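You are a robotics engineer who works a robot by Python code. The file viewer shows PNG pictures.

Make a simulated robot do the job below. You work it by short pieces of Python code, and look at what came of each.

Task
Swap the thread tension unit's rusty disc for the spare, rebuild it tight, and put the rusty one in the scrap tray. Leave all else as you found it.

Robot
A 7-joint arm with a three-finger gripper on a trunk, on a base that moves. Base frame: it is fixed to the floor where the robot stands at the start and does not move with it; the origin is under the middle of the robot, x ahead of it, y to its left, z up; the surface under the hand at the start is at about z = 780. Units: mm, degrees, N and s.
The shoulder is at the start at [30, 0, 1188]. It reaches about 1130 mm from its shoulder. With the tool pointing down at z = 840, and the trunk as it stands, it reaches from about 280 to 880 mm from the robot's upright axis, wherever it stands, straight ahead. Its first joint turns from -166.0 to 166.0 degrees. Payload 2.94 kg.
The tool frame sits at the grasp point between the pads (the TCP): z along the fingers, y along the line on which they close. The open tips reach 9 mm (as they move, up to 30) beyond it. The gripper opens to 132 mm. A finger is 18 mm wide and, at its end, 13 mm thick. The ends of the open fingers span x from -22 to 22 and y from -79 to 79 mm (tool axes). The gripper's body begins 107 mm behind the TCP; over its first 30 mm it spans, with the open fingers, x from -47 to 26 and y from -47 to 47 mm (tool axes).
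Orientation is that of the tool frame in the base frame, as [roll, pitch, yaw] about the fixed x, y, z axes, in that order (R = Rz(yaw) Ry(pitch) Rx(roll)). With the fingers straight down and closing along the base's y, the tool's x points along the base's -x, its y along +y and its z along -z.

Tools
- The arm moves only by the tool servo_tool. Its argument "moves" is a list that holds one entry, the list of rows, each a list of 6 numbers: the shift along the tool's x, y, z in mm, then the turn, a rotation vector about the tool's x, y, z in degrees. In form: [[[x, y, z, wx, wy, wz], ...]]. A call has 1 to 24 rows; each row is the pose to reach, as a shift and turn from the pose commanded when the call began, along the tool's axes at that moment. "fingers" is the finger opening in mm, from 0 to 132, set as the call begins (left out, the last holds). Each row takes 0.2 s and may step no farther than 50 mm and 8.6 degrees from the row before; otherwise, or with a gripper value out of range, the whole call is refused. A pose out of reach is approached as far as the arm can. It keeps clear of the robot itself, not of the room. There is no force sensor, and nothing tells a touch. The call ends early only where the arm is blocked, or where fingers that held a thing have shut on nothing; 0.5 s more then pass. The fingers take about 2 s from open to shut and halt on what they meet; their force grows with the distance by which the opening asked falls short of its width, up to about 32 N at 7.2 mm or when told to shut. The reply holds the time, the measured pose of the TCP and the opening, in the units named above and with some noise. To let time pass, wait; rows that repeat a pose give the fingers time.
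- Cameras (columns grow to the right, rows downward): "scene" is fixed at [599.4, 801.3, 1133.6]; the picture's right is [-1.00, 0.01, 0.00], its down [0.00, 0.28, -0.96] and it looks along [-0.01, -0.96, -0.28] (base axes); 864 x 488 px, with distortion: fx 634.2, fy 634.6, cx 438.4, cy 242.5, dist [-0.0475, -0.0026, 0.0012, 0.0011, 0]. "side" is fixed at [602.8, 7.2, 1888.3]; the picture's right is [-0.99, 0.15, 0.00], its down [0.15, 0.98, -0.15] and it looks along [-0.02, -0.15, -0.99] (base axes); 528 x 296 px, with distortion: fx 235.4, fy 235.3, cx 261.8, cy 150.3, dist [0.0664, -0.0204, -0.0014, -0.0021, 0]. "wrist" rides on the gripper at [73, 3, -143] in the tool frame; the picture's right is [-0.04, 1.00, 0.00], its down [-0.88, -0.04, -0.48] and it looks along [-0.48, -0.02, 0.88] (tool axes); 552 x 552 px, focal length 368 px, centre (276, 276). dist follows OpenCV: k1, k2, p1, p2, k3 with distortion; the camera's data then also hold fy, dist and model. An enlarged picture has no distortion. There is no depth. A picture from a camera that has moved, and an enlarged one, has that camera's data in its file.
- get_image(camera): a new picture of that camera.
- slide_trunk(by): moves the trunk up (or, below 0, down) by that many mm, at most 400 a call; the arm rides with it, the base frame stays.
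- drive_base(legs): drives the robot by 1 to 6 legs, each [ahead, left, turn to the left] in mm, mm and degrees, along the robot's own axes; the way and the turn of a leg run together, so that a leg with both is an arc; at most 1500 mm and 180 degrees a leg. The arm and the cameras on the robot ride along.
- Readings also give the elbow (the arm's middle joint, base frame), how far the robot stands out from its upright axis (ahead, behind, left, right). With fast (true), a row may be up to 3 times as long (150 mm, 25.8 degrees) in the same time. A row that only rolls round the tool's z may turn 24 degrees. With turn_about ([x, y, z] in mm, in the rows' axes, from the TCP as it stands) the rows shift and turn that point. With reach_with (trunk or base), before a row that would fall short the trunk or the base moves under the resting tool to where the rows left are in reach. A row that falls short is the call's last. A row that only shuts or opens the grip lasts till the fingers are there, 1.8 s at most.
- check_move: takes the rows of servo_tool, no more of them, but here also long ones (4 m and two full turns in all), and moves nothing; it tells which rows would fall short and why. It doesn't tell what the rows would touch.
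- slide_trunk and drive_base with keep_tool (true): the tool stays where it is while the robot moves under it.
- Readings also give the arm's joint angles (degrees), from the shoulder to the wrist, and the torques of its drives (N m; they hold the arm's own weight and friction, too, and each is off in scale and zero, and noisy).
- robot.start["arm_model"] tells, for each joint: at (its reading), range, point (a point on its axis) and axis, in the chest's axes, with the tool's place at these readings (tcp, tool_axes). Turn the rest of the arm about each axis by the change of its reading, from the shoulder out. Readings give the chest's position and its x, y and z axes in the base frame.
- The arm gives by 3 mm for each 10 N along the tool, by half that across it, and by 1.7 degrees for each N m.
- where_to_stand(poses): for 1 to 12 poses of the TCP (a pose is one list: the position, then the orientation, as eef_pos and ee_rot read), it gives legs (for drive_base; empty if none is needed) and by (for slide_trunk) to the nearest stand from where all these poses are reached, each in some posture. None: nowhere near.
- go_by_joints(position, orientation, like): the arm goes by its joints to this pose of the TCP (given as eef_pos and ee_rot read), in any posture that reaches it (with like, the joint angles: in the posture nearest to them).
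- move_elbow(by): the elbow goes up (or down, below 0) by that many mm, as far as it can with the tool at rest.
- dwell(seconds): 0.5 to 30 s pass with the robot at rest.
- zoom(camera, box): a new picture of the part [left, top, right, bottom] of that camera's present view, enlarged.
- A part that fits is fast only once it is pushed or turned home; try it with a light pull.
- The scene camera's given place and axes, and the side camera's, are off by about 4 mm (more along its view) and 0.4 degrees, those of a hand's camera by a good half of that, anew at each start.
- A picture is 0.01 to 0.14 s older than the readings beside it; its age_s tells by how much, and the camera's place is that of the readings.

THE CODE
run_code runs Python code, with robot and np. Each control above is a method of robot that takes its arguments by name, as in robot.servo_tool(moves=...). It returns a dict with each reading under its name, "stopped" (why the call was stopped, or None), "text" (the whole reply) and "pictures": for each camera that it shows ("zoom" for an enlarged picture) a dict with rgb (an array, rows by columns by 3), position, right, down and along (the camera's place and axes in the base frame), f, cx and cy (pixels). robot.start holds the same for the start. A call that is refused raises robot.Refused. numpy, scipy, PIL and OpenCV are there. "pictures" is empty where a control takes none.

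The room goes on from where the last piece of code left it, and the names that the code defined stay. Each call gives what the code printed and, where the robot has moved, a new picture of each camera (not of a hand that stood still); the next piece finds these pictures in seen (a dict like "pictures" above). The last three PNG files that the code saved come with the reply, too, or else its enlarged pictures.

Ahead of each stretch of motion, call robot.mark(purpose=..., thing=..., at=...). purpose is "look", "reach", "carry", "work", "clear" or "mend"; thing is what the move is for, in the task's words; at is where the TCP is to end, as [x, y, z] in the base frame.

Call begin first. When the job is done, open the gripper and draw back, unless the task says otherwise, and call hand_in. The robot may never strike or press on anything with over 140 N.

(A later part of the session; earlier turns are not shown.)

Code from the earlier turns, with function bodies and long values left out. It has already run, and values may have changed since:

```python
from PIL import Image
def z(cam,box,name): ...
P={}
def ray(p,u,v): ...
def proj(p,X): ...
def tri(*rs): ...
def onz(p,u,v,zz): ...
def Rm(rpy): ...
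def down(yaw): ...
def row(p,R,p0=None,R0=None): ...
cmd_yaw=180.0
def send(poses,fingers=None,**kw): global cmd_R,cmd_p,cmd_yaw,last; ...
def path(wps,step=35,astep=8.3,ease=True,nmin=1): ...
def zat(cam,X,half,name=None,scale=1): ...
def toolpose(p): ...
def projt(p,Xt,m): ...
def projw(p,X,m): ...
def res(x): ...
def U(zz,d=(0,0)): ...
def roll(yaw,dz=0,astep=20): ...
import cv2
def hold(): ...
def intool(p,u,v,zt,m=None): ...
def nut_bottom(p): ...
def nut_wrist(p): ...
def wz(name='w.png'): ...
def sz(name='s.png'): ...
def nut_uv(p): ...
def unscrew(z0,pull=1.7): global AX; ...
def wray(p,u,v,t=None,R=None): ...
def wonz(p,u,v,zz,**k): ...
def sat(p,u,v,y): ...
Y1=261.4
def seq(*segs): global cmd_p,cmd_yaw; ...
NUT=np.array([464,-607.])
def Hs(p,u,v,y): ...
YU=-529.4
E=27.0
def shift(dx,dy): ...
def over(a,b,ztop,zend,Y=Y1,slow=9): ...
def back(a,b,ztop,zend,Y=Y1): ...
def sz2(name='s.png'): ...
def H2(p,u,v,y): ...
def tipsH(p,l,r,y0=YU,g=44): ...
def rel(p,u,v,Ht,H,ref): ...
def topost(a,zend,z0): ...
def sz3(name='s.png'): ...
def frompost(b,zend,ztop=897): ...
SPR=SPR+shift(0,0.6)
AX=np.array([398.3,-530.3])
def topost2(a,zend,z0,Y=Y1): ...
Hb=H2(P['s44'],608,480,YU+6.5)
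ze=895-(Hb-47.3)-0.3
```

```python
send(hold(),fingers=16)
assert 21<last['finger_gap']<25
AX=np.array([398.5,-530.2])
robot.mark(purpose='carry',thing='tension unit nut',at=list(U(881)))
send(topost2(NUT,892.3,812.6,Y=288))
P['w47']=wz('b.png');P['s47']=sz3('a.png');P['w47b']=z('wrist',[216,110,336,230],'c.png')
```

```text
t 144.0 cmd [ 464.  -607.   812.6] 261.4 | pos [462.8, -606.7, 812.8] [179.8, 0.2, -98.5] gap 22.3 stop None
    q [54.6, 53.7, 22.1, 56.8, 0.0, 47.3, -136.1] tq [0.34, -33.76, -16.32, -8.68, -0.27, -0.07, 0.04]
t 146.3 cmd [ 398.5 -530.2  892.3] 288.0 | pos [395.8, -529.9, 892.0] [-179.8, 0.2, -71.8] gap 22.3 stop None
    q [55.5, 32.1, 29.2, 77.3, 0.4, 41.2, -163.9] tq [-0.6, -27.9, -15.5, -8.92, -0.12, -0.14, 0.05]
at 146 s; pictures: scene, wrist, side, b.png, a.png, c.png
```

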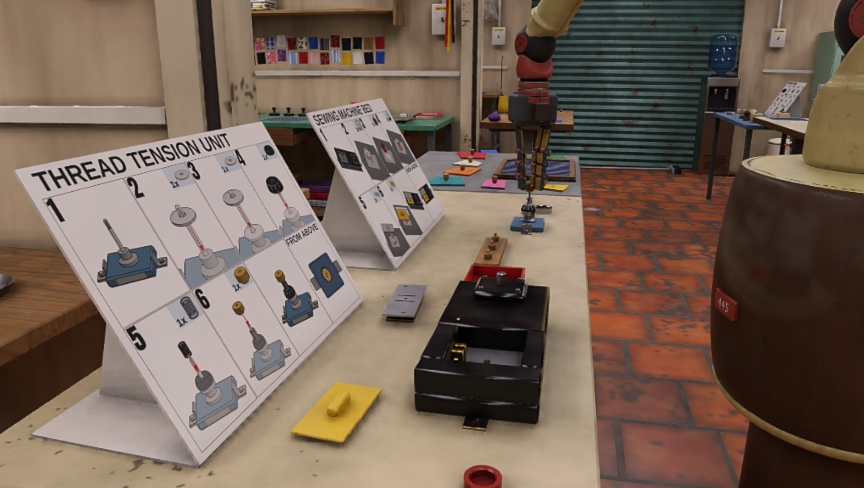

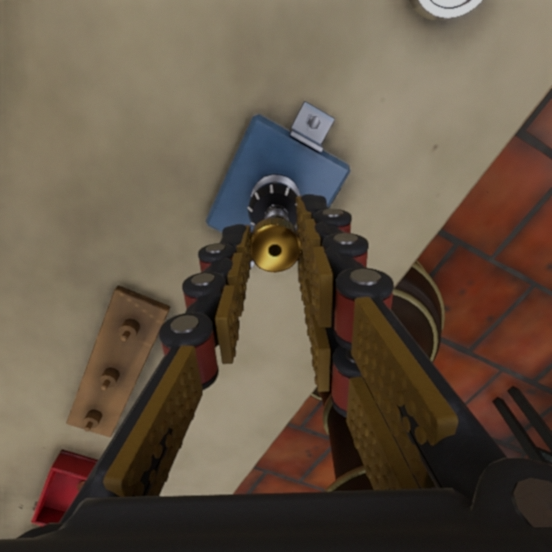

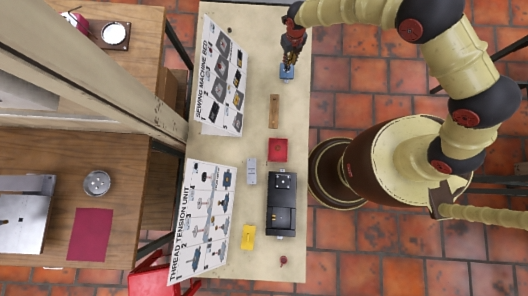

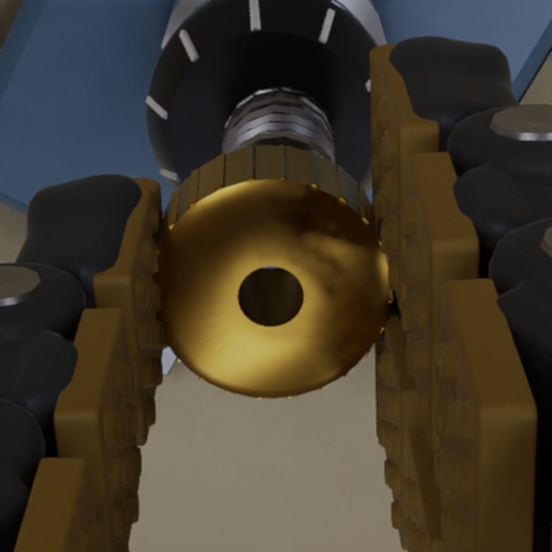

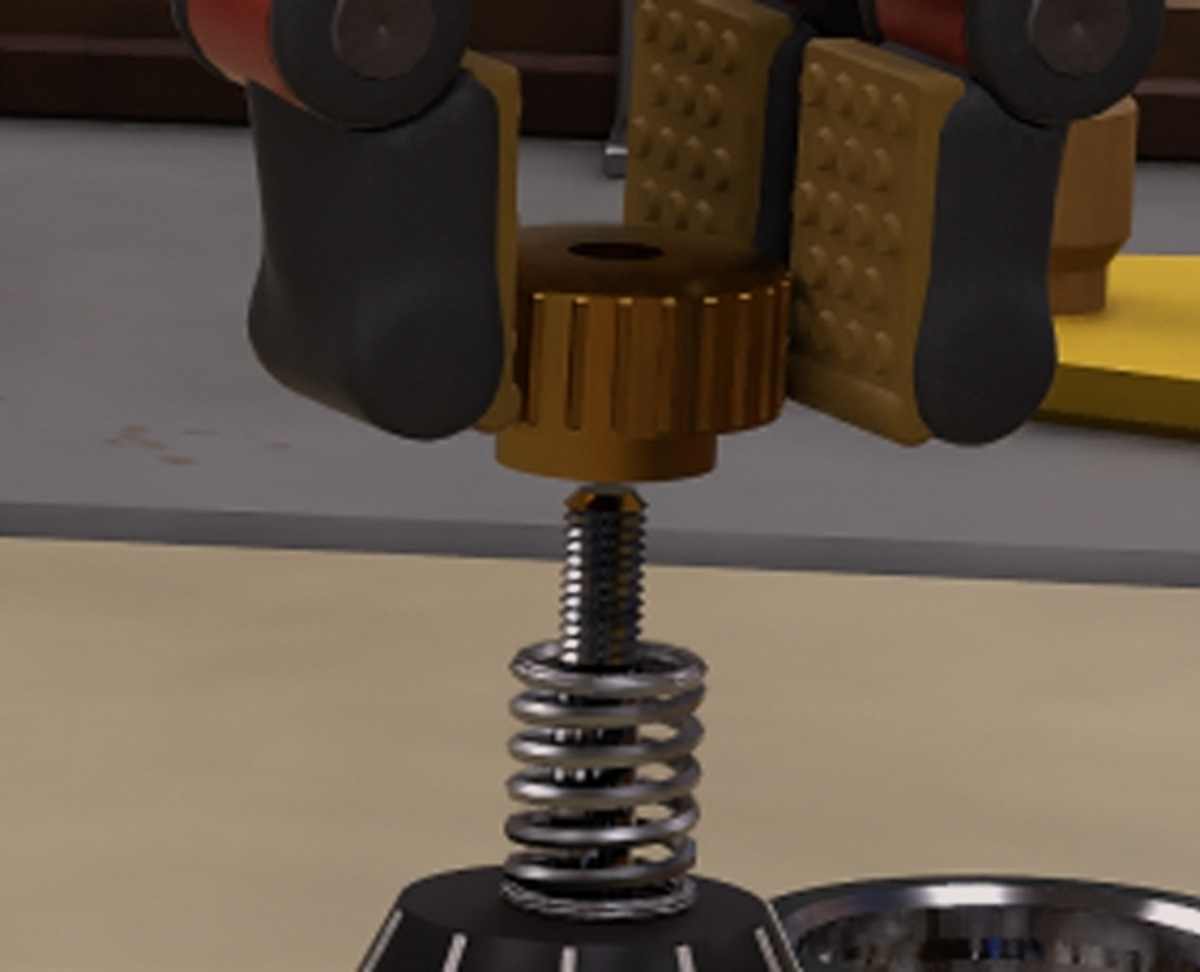

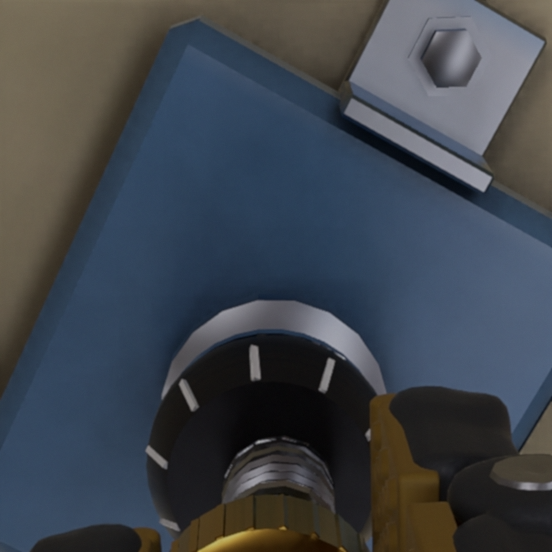

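```python
Hn=H2(P['s47'],616,250,YU);print('nut top',Hn,'bottom',H2(P['s47'],607,481,YU+8))
hole=intool(P['w47'],271,296,15.0);fl=intool(P['w47b'],275,300,15.0+Hn-17.17);print(hole,fl-[16,0.9,0])
dx=fl[0]-15.9-hole[0];print(dx);assert abs(dx)<1.0
u=np.array([-0.15,-0.99]);AX=AX+u*0.7*dx/(u@shift(1,0))
zc=892.3-(Hn-(80.4+3.3));print(AX,zc)
robot.mark(purpose='carry',thing='tension unit nut',at=list(U(zc-0.7)))
send(seq((U(zc-0.7),288,1.8)))
P['w48']=wz('b.png');P['s48']=sz('a.png');print((238-nut_bottom(P['s48']))/5.95)
```

```text
nut top 94.78 bottom 79.8
[-0.35  0.05 15.  ] [1.000e-02 4.600e-01 9.261e+01]
0.4600000000000012
[ 398.44604518 -530.55610182] 881.2199999999999
t 147.9 cmd [ 398.4 -530.6  880.5] 288.0 | pos [396.9, -529.4, 882.3] [-179.9, 0.2, -71.8] gap 22.3 stop None
    q [55.6, 33.2, 29.5, 76.8, 0.4, 40.5, -163.9] tq [0.86, -28.63, -16.03, -8.87, -0.17, -0.42, 0.06]
3.0687934076340015
at 148 s; pictures: scene, wrist, side, b.png, a.png
```

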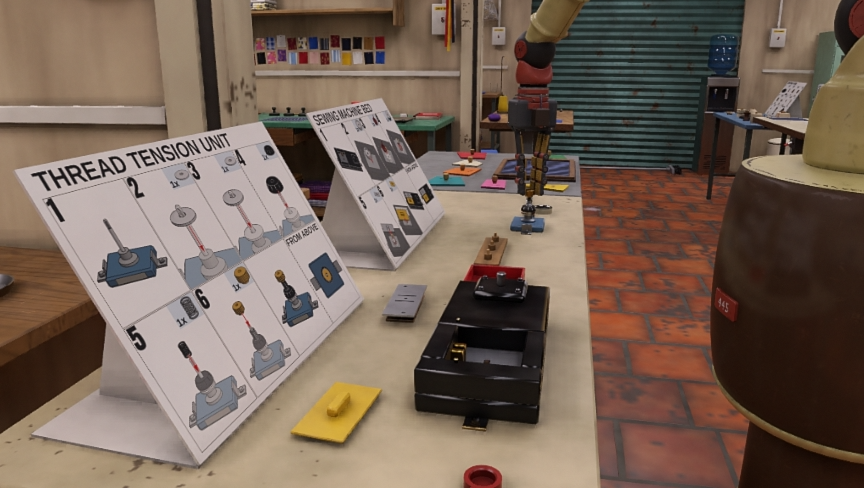

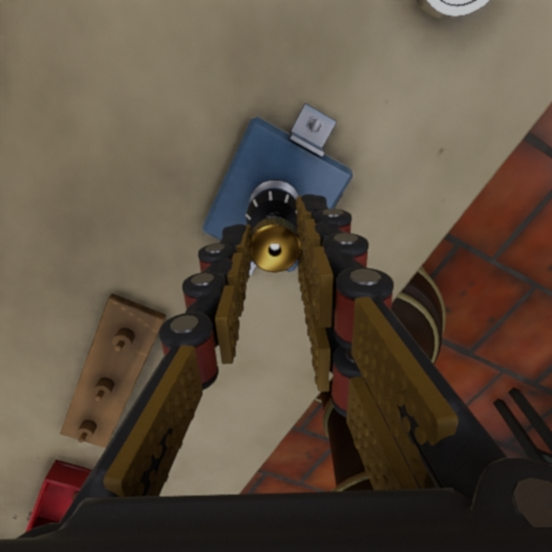

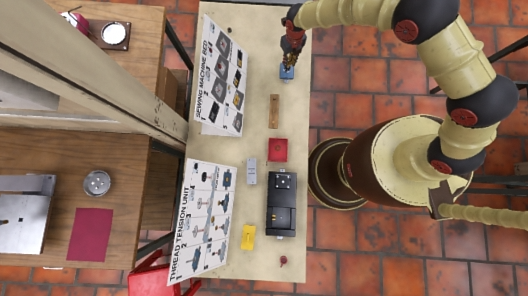

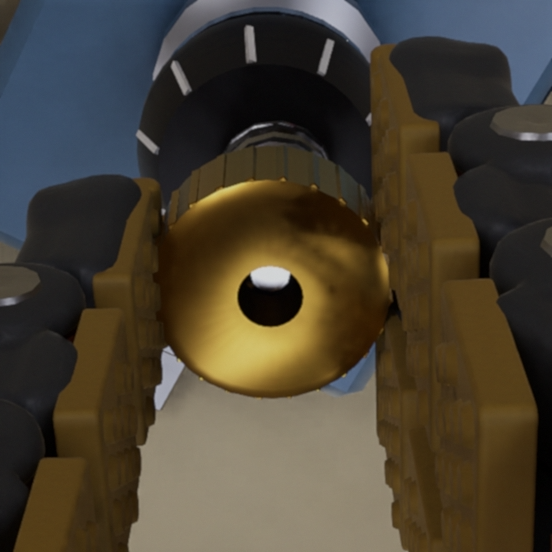

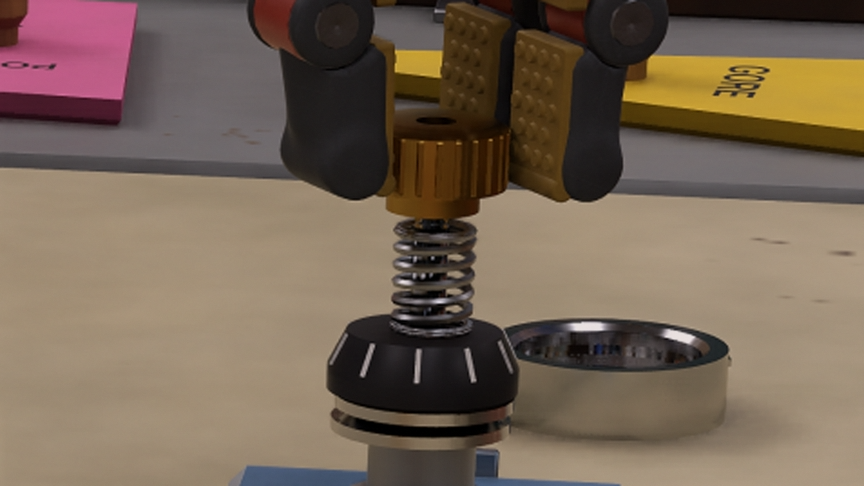

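```python
robot.mark(purpose='work',thing='tension unit nut',at=list(U(879.0)))
AX=AX+[0.2,0.15]
send(path([(U(879.8),240),(U(879.0),-40)],astep=22))
P['w49']=wz('b.png');P['s49']=sz('a.png')
def nut_b2(p):
    a=p['rgb'].astype(float)[:,440:465]
    s=((a[...,0]-a[...,2])/(a[...,0]+a[...,2]+10)).mean(1)
    v=np.where(s[:300]>0.42)[0].max()
    return v+(s[v]-0.42)/(s[v]-s[v+1])
print([round(nut_b2(P[k]),1) for k in('s4','s5','s6','s7','s8','s48','s49')],nut_b2(P['s_unit2'])+89)
```

```text
t 151.8 cmd [ 398.6 -530.4  879. ] -40.0 | pos [395.7, -529.7, 881.3] [-179.7, 0.0, -40.0] gap 22.3 stop None
    q [55.5, 33.0, 30.1, 76.4, 0.5, 40.4, 164.2] tq [0.39, -27.7, -14.58, -8.57, -0.18, -0.21, 0.03]
[np.float64(235.9), np.float64(232.5), np.float64(226.7), np.float64(226.8), np.float64(219.8), np.float64(217.9), np.float64(224.8)] 236.45064724009723
at 152 s; pictures: scene, wrist, side, b.png, a.png
```

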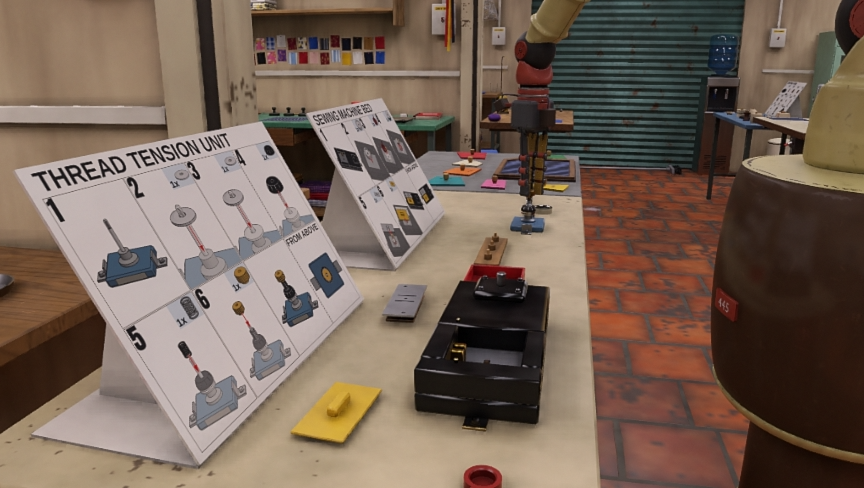

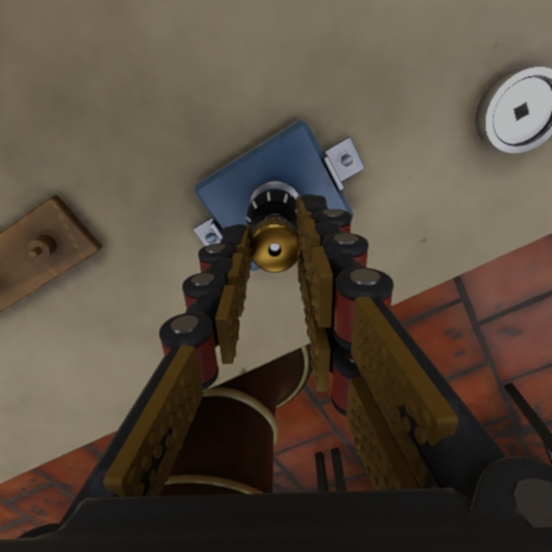

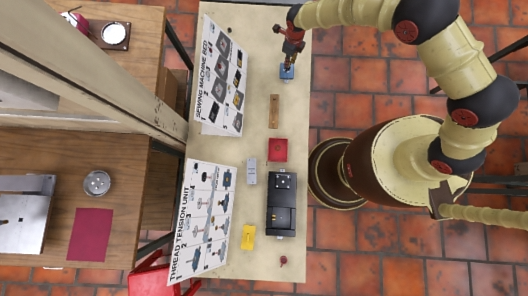

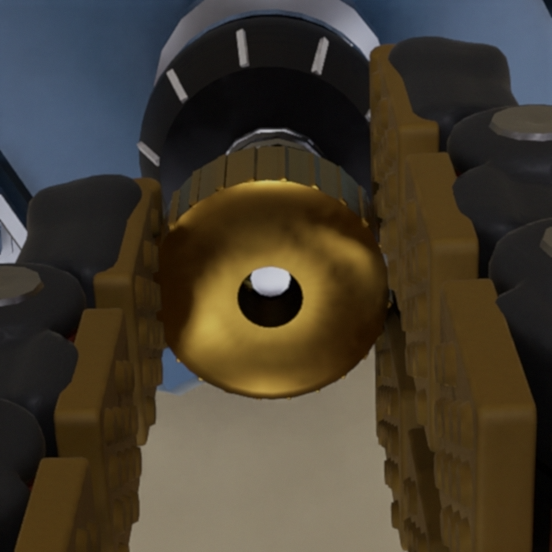

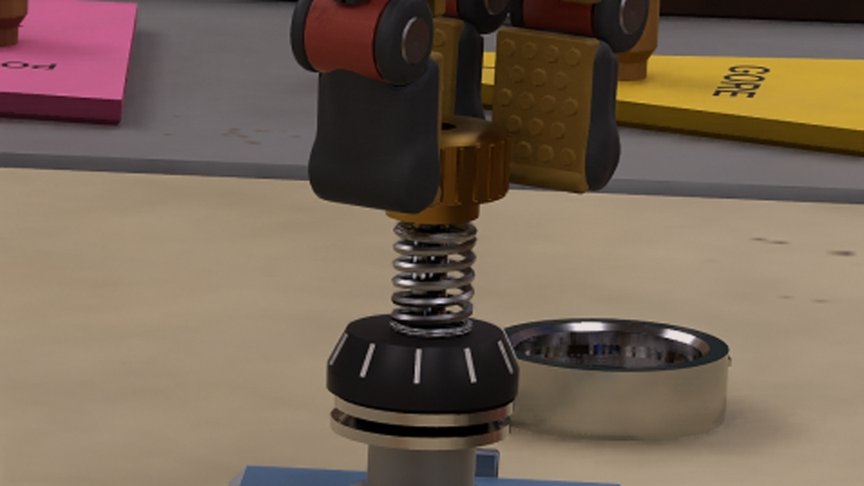

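```python
def rewind(z0,Y=288):
    global AX
    send(hold()+path([(U(z0),Y)],astep=23),fingers=36)
    p=wz('w0.png');o=intool(p,*nut_uv(p),14.6);print('offset',o,'free nut',round(nut_b2(sz('s0.png')),1))
    AX=AX+0.6*shift(o[0],o[1]-0.1)
    send([(U(z0),Y)],fingers=16)
    if last['finger_gap']>25: send(hold(),fingers=16)
robot.mark(purpose='work',thing='tension unit nut',at=list(U(877.8)))
rewind(879.0)
send(path([(U(877.8),-40)],astep=22))
P['w50']=wz('b.png');P['s50']=sz('a.png');print(nut_b2(P['s50']))
```

```text
t 156.4 cmd [ 398.6 -530.4  879. ] 288.0 | pos [395.4, -530.9, 880.3] [179.9, 0.0, -71.9] gap 35.7 stop None
    q [55.4, 32.8, 30.6, 76.1, 0.0, 40.3, -163.6] tq [0.13, -28.49, -15.48, -8.52, -0.06, -0.15, 0.1]
offset [-0.46  0.35 14.6 ] free nut 225.2
t 157.9 cmd [ 398.4 -530.2  879. ] 288.0 | pos [395.9, -531.0, 880.2] [-180.0, 0.1, -71.9] gap 22.3 stop None
    q [55.5, 33.8, 28.5, 77.6, 0.2, 39.9, -163.8] tq [3.13, -28.18, -15.54, -7.62, -0.47, 0.48, 0.06]
t 161.7 cmd [ 398.4 -530.2  877.8] -40.0 | pos [397.2, -530.2, 878.3] [-179.9, -0.1, -40.4] gap 22.3 stop None
    q [55.5, 33.4, 29.3, 77.1, 0.4, 39.9, 164.5] tq [2.55, -29.37, -15.78, -8.52, -0.62, 0.04, -0.07]
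230.21042152291704
at 162 s; pictures: scene, wrist, side, s0.png, b.png, a.png
```

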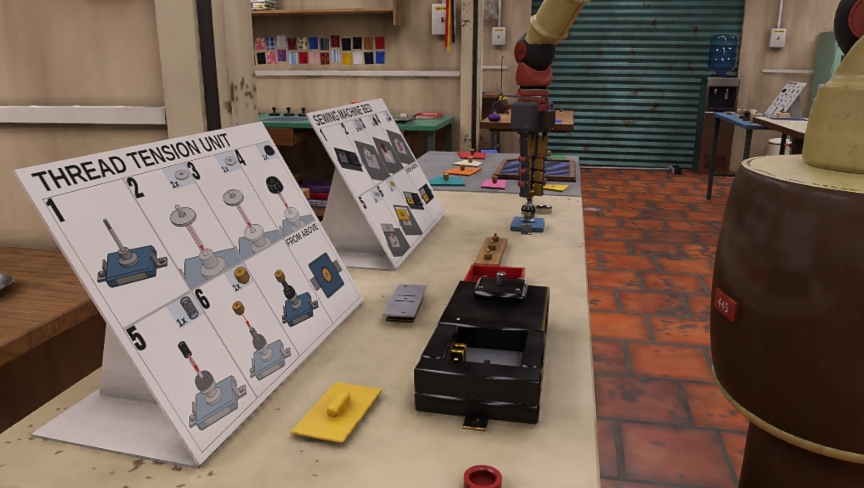

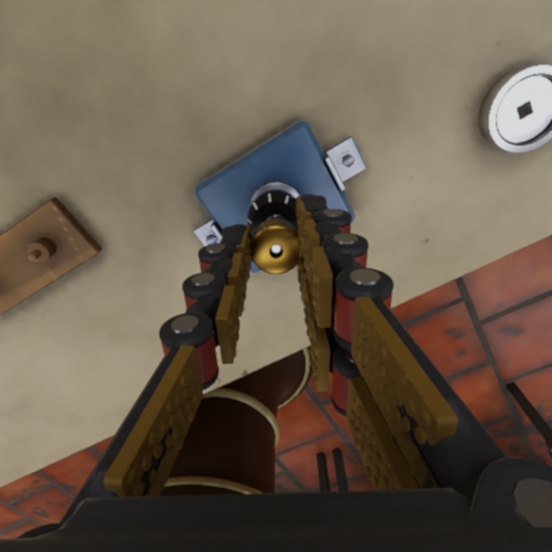

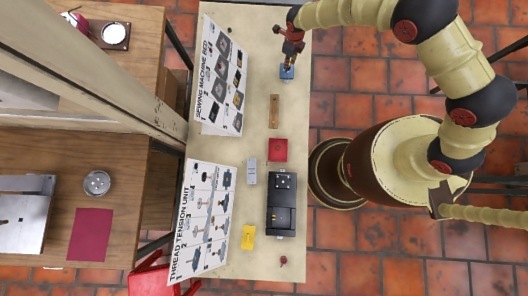

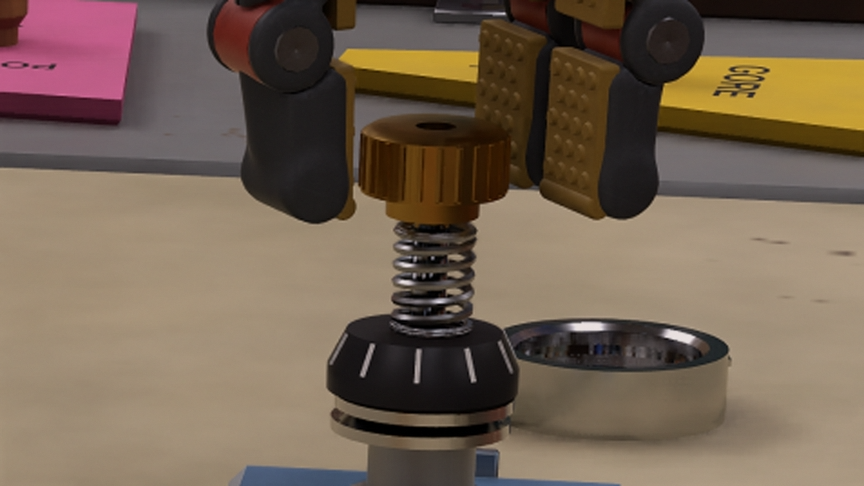

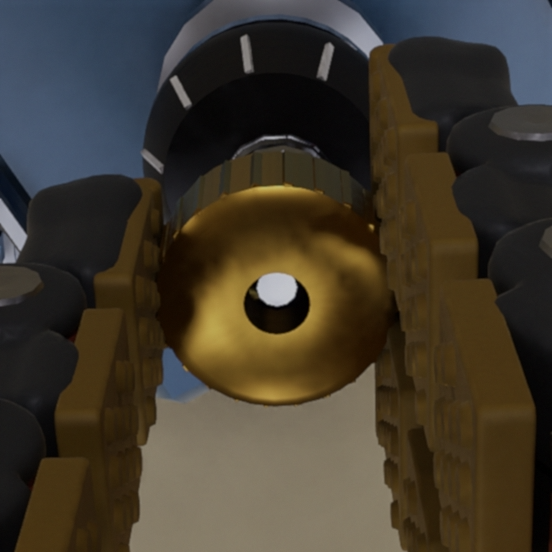

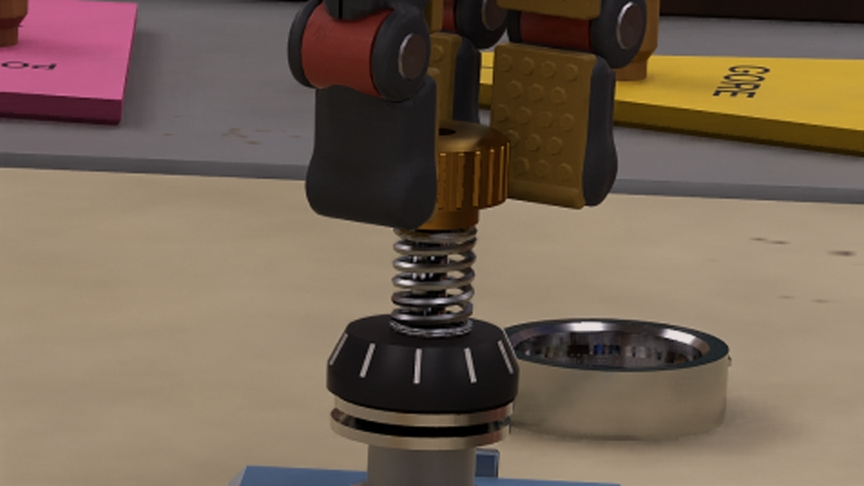

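```python
robot.mark(purpose='work',thing='tension unit nut',at=list(U(877.0)))
rewind(878.1)
send(path([(U(877.1),-40)],astep=20))
P['w51']=wz('b.png');P['s51']=sz('a.png');print(nut_b2(P['s51']))
```

```text
t 166.2 cmd [ 398.4 -530.2  878.1] 288.0 | pos [395.1, -529.6, 877.9] [-179.7, 0.3, -71.7] gap 35.8 stop None
    q [55.6, 33.1, 30.0, 76.7, 0.4, 40.1, -164.1] tq [-1.17, -29.08, -15.51, -8.43, -0.15, -0.14, 0.07]
offset [ 1.00e-02 -1.80e-01  1.46e+01] free nut 230.2
t 167.7 cmd [ 398.6 -530.1  878.1] 288.0 | pos [397.6, -529.6, 878.8] [-179.8, 0.2, -71.7] gap 22.6 stop None
    q [55.4, 34.2, 27.9, 78.0, 0.2, 39.6, -163.8] tq [-0.55, -28.96, -16.01, -8.15, 0.09, 0.01, 0.0]
t 171.7 cmd [ 398.6 -530.1  877.1] -40.0 | pos [396.2, -529.1, 877.8] [-179.9, -0.1, -40.0] gap 22.2 stop None
    q [55.4, 33.7, 28.9, 77.5, 0.3, 39.6, 164.5] tq [1.02, -30.11, -16.32, -8.84, -0.36, -0.57, -0.09]
235.22525048319605
at 172 s; pictures: scene, wrist, side, s0.png, b.png, a.png
```

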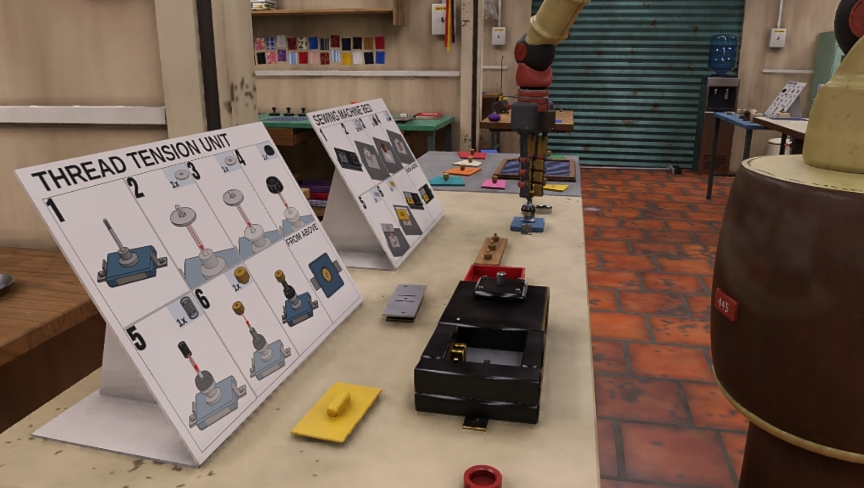

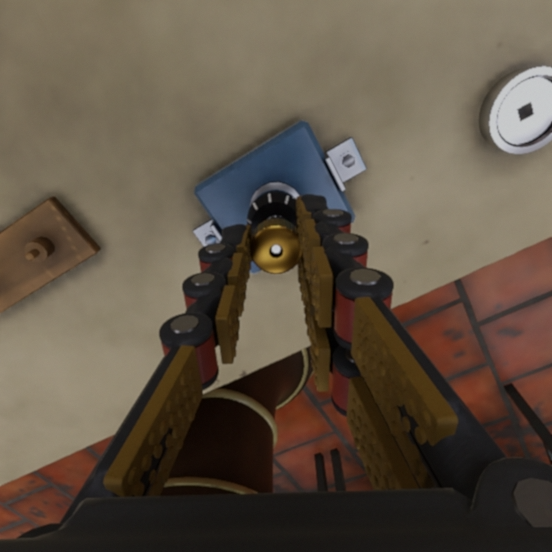

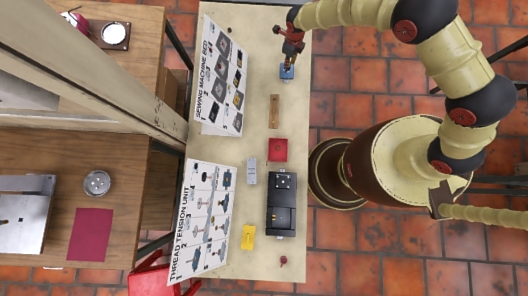

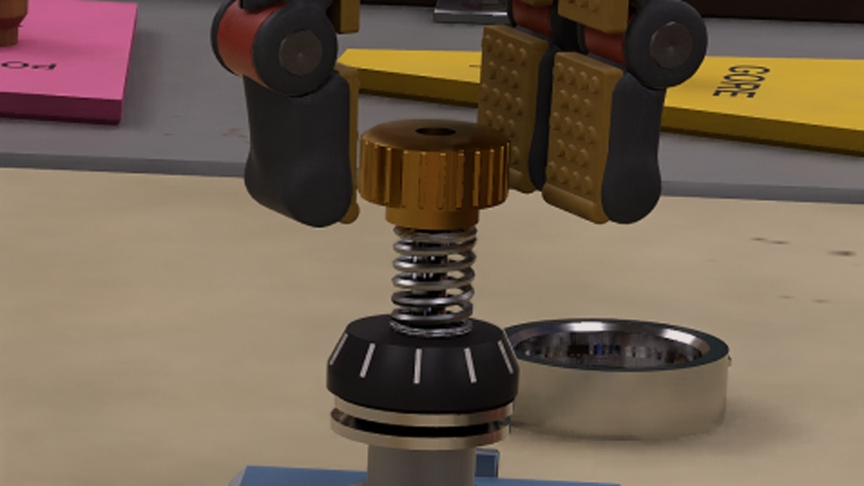

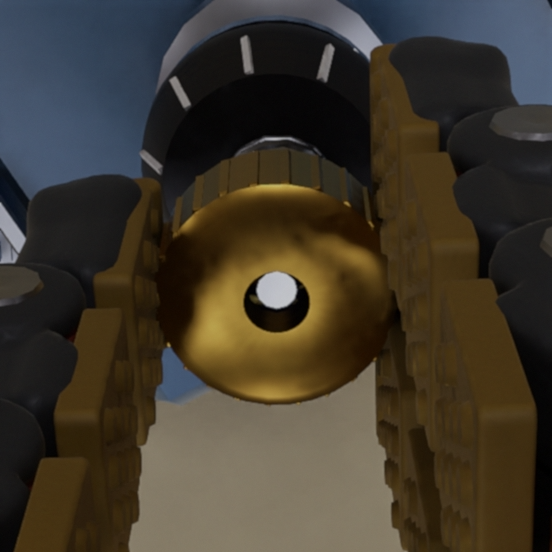

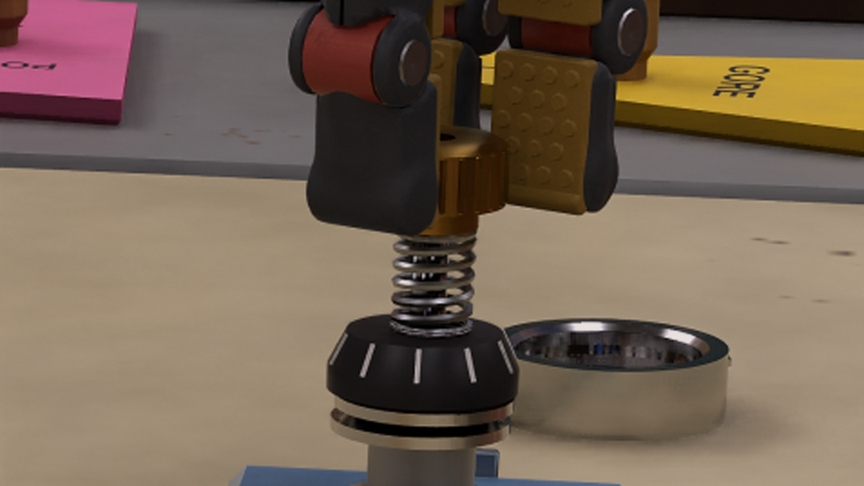

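```python
robot.mark(purpose='work',thing='tension unit nut',at=list(U(876.9)))
rewind(877.3,Y=185)
ims=[wz('x.png')['rgb'][120:230,150:400]]
send(path([(U(877.1),110)],astep=16));ims.append(wz('x.png')['rgb'][120:230,150:400])
while last['joint torques'][6]<0.3 and cmd_yaw>40 and not last['stopped']:
    send(path([(U(877.0),cmd_yaw-13)],astep=7));ims.append(wz('x.png')['rgb'][120:230,150:400])
Image.fromarray(np.vstack(ims)).resize((500,220*len(ims)),Image.BICUBIC).save('c.png')
P['w52']=wz('b.png');P['s52']=sz('a.png');print(nut_b2(P['s52']))
```

```text
t 175.1 cmd [ 398.6 -530.1  877.3] 185.0 | pos [397.1, -529.7, 878.0] [-179.7, 0.0, -174.8] gap 35.6 stop None
    q [55.4, 33.3, 29.5, 77.2, 0.0, 39.5, -60.5] tq [-0.33, -29.08, -15.62, -8.48, -0.19, 0.02, 0.07]
Traceback (most recent call last):
  File "code58", line 3, in <module>
    rewind(877.3,Y=185)
    ~~~~~~^^^^^^^^^^^^^
  File "code56", line 5, in rewind
    p=wz('w0.png');o=intool(p,*nut_uv(p),14.6);print('offset',o,'free nut',round(nut_b2(sz('s0.png')),1))
                               ~~~~~~^^^
  File "code17", line 5, in nut_uv
    c,st=nut_wrist(p);assert 55<st[2]<70 and 48<st[3]<64,st
                             ^^^^^^^^^^^^^^^^^^^^^^^^^^^
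AssertionError: [ 237  262   64   48 1809]
at 175 s; pictures: scene, wrist, side, w0.png
```

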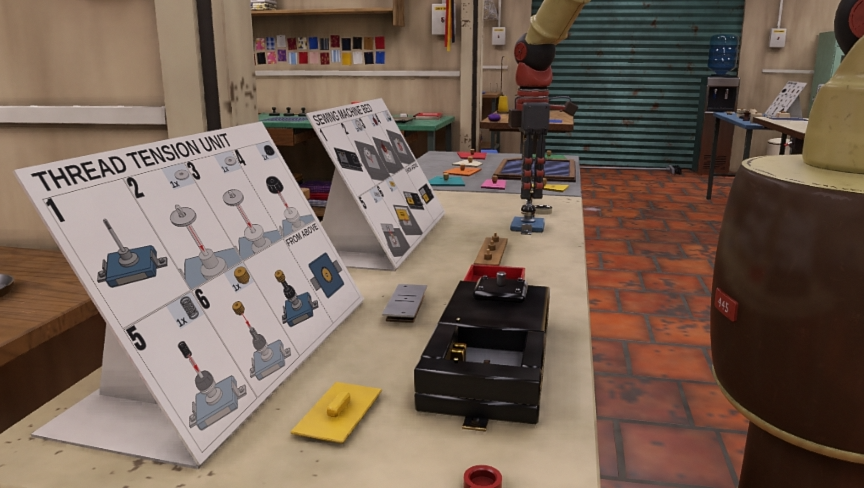

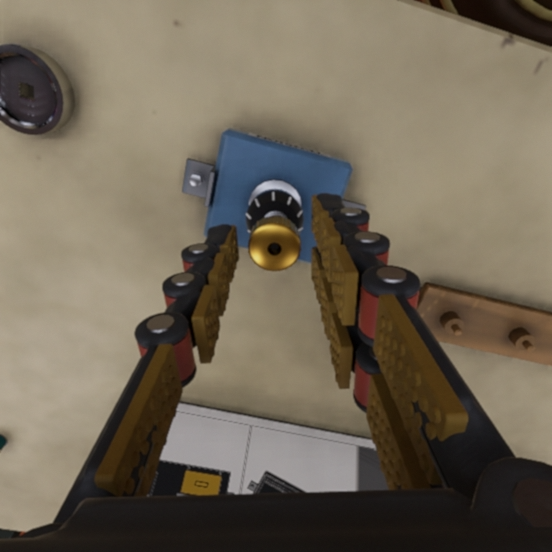

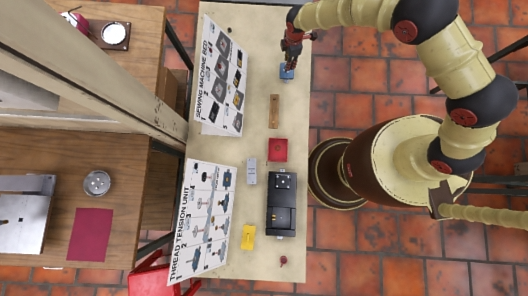

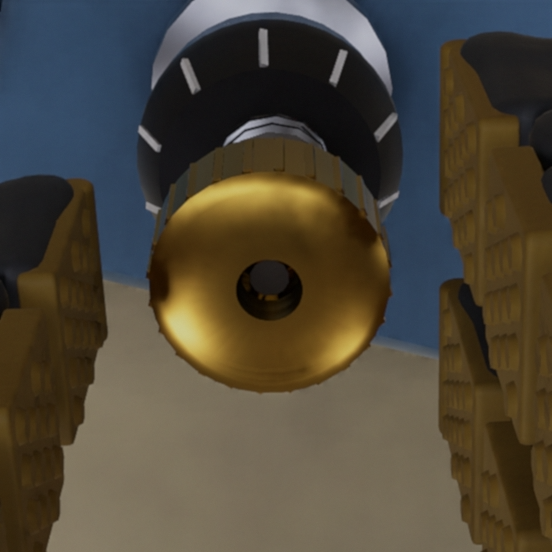

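```python
robot.mark(purpose='work',thing='tension unit nut',at=list(U(877.0)))
AX=AX+shift(0.3,-0.1)
send([(U(877.3),185)],fingers=16)
if last['finger_gap']>25: send(hold(),fingers=16)
ims=[wz('x.png')['rgb'][120:230,150:400]]
send(path([(U(877.1),110)],astep=16));ims.append(wz('x.png')['rgb'][120:230,150:400])
while last['joint torques'][6]<0.3 and cmd_yaw>40 and not last['stopped']:
    send(path([(U(877.0),cmd_yaw-13)],astep=7));ims.append(wz('x.png')['rgb'][120:230,150:400])
Image.fromarray(np.vstack(ims)).resize((500,220*len(ims)),Image.BICUBIC).save('c.png')
P['w52']=wz('b.png');P['s52']=sz('a.png');print(nut_b2(P['s52']))
```

```text
t 176.5 cmd [ 398.3 -530.3  877.3] 185.0 | pos [397.0, -530.0, 877.9] [-179.8, 0.0, -174.9] gap 22.9 stop None
    q [55.4, 33.4, 29.5, 77.2, -0.1, 39.5, -60.5] tq [1.61, -28.96, -15.31, -7.11, -0.34, 0.42, 0.05]
t 178.2 cmd [ 398.3 -530.3  877.1] 110.0 | pos [395.1, -531.3, 876.2] [-179.8, -0.1, 109.8] gap 22.9 stop None
    q [55.4, 34.2, 28.1, 77.9, -0.2, 39.6, 14.8] tq [-4.26, -28.14, -14.79, -7.67, 0.58, 0.29, 0.18]
t 179.0 cmd [ 398.3 -530.3  877. ] 97.0 | pos [394.9, -531.1, 876.2] [-180.0, 0.2, 97.4] gap 22.9 stop None
    q [55.4, 34.0, 28.3, 78.1, -0.3, 39.3, 27.4] tq [-4.62, -27.54, -15.04, -8.36, 0.53, 0.24, 0.02]
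t 179.7 cmd [ 398.3 -530.3  877. ] 84.0 | pos [394.7, -530.8, 876.2] [-179.8, 0.3, 84.0] gap 22.9 stop None
    q [55.3, 34.0, 28.3, 78.0, -0.5, 39.3, 41.0] tq [-4.24, -28.46, -14.93, -7.64, 0.51, 0.24, 0.16]
t 180.5 cmd [ 398.3 -530.3  877. ] 71.0 | pos [395.0, -529.7, 877.0] [-179.8, 0.0, 71.6] gap 22.4 stop None
    q [55.4, 34.2, 28.2, 77.8, -0.1, 39.7, 53.0] tq [-2.4, -28.44, -15.61, -7.77, 0.46, -0.09, 0.28]
t 181.2 cmd [ 398.3 -530.3  877. ] 58.0 | pos [395.6, -528.8, 877.0] [-179.6, -0.3, 58.5] gap 22.4 stop None
    q [55.4, 34.3, 28.2, 77.7, 0.1, 40.0, 65.9] tq [-0.8, -29.43, -16.54, -10.18, 0.23, -0.63, 0.26]
t 181.9 cmd [ 398.3 -530.3  877. ] 45.0 | pos [396.2, -529.3, 878.0] [-179.6, -0.1, 45.4] gap 22.4 stop None
    q [55.5, 34.2, 28.3, 77.7, 0.2, 39.8, 79.0] tq [1.78, -28.53, -16.34, -9.23, -0.45, -0.44, 0.05]
t 182.6 cmd [ 398.3 -530.3  877. ] 32.0 | pos [396.4, -529.8, 878.0] [-179.7, -0.1, 32.4] gap 22.4 stop None
    q [55.5, 34.1, 28.3, 77.7, 0.3, 39.8, 91.8] tq [4.03, -30.12, -16.13, -9.43, -0.38, -0.1, 0.27]
76.1845877955638
at 183 s; pictures: scene, wrist, side, c.png, b.png, a.png
```

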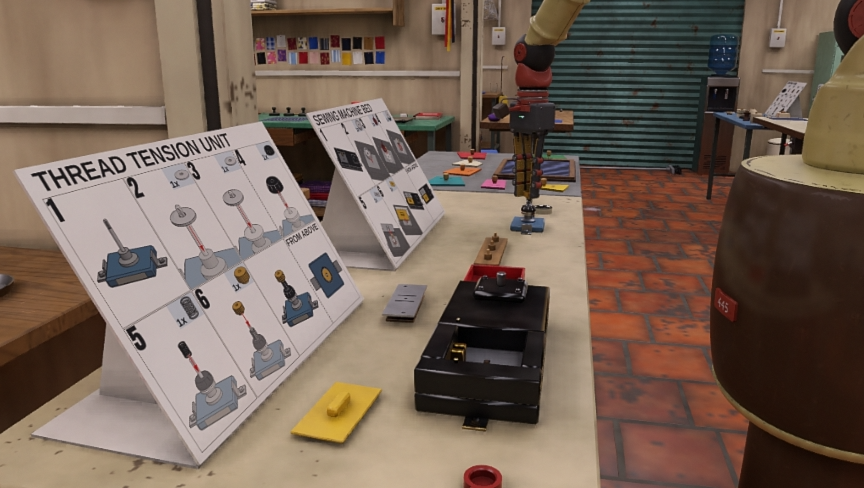

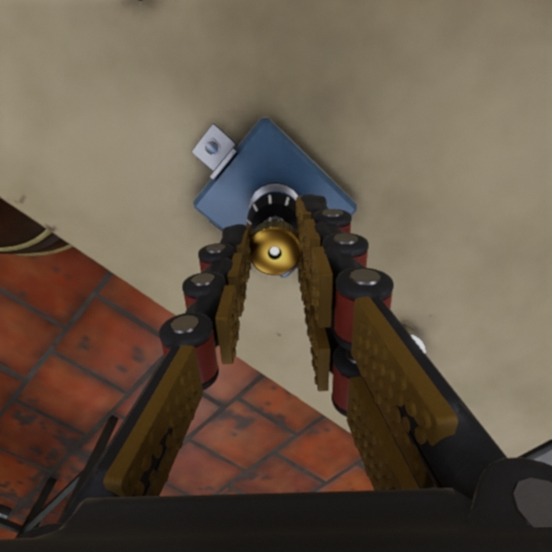

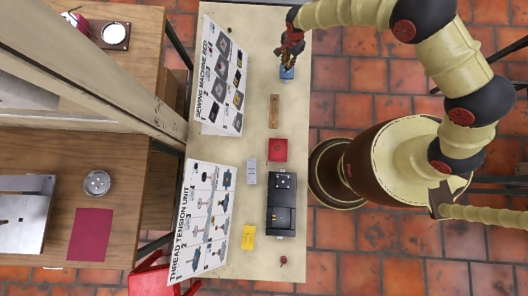

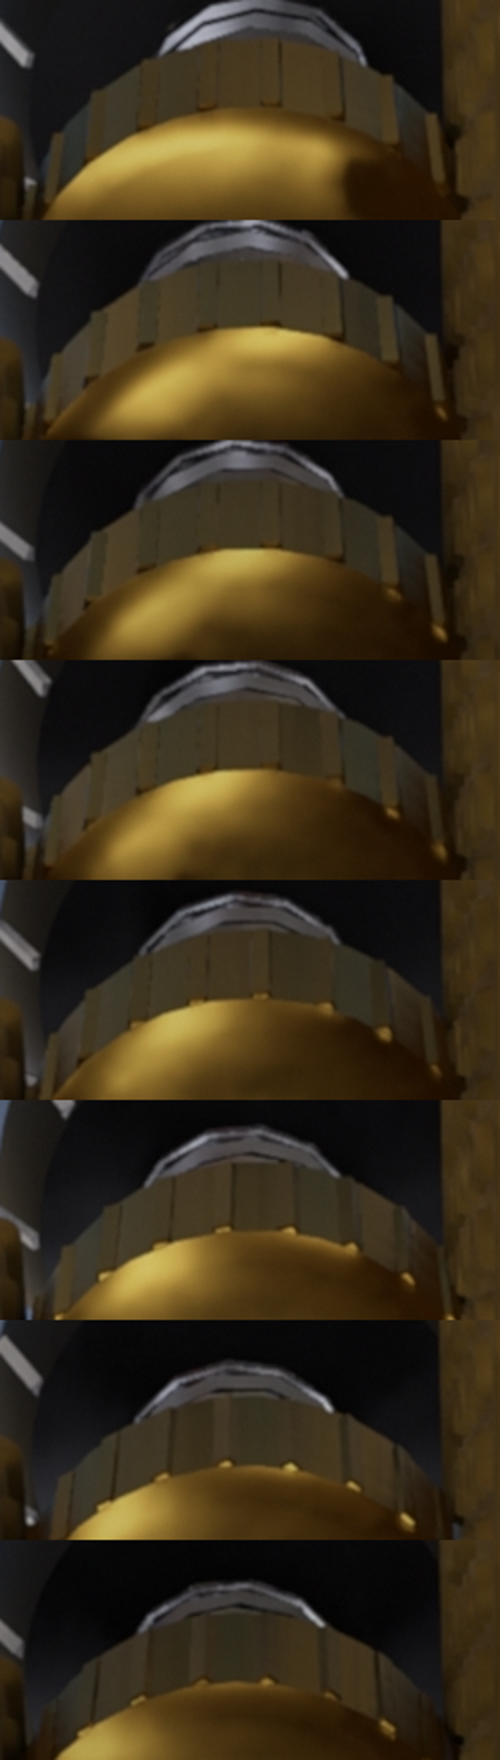

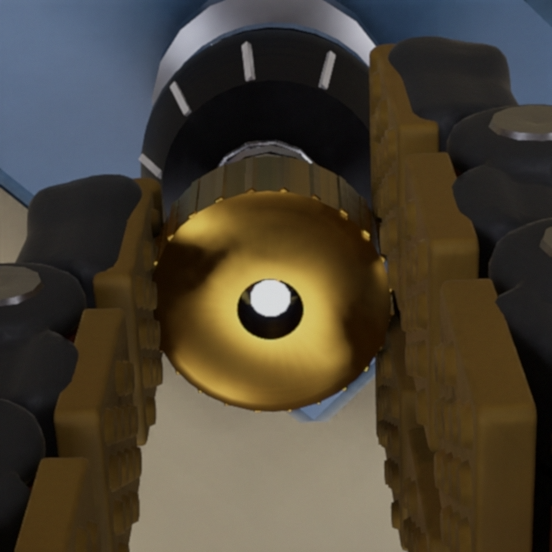

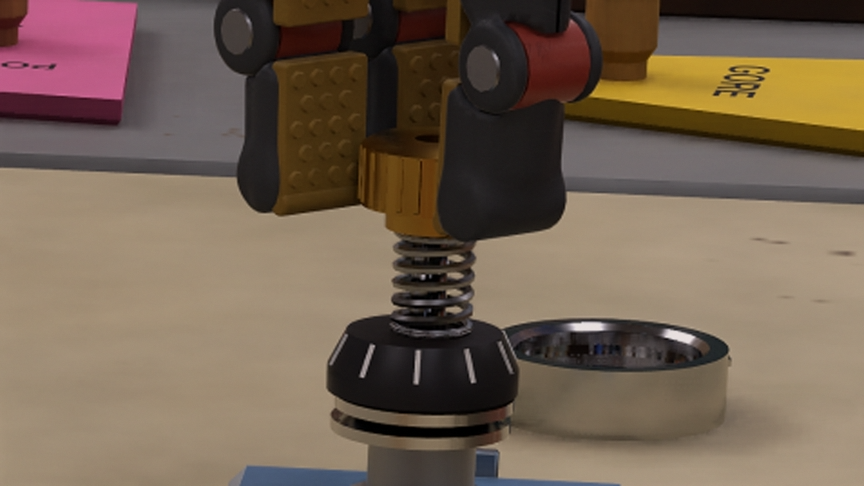

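```python
p=P['w52']
big=[cv2.resize(i,None,fx=4,fy=4,interpolation=cv2.INTER_CUBIC) for i in ims[3:]]
Image.fromarray(np.vstack([b[120:] for b in big])).save('a.png')
q=z('wrist',[240,215,310,285],'x.png');P['w52z']=q
Image.fromarray(q['rgb']).resize((1104,1104),Image.BICUBIC).save('b.png');print(q['f'],q['cx'],q['cy'])
A=P['s_unit2']['rgb'][20:180,330:540];B=P['s52']['rgb'][109:269,330:540];C=P['s51']['rgb'][109:269,330:540]
Image.fromarray(np.hstack([A,B,C])).resize((1890,480),Image.BICUBIC).save('c.png')
def nb3(p,c0=395,c1=425):
    a=p['rgb'].astype(float)[:,c0:c1]
    s=((a[...,0]-a[...,2])/(a[...,0]+a[...,2]+10)).mean(1)
    v=np.where(s[:300]>0.42)[0].max()
    return round(v+(s[v]-0.42)/(s[v]-s[v+1]),2)
print(nb3(P['s_unit2'])+89,nb3(P['s4']),nb3(P['s52']))
```

```text
2904.5 283.9 481.0
235.2 234.96 235.19
at 183 s; pictures: x.png, b.png, c.png
```

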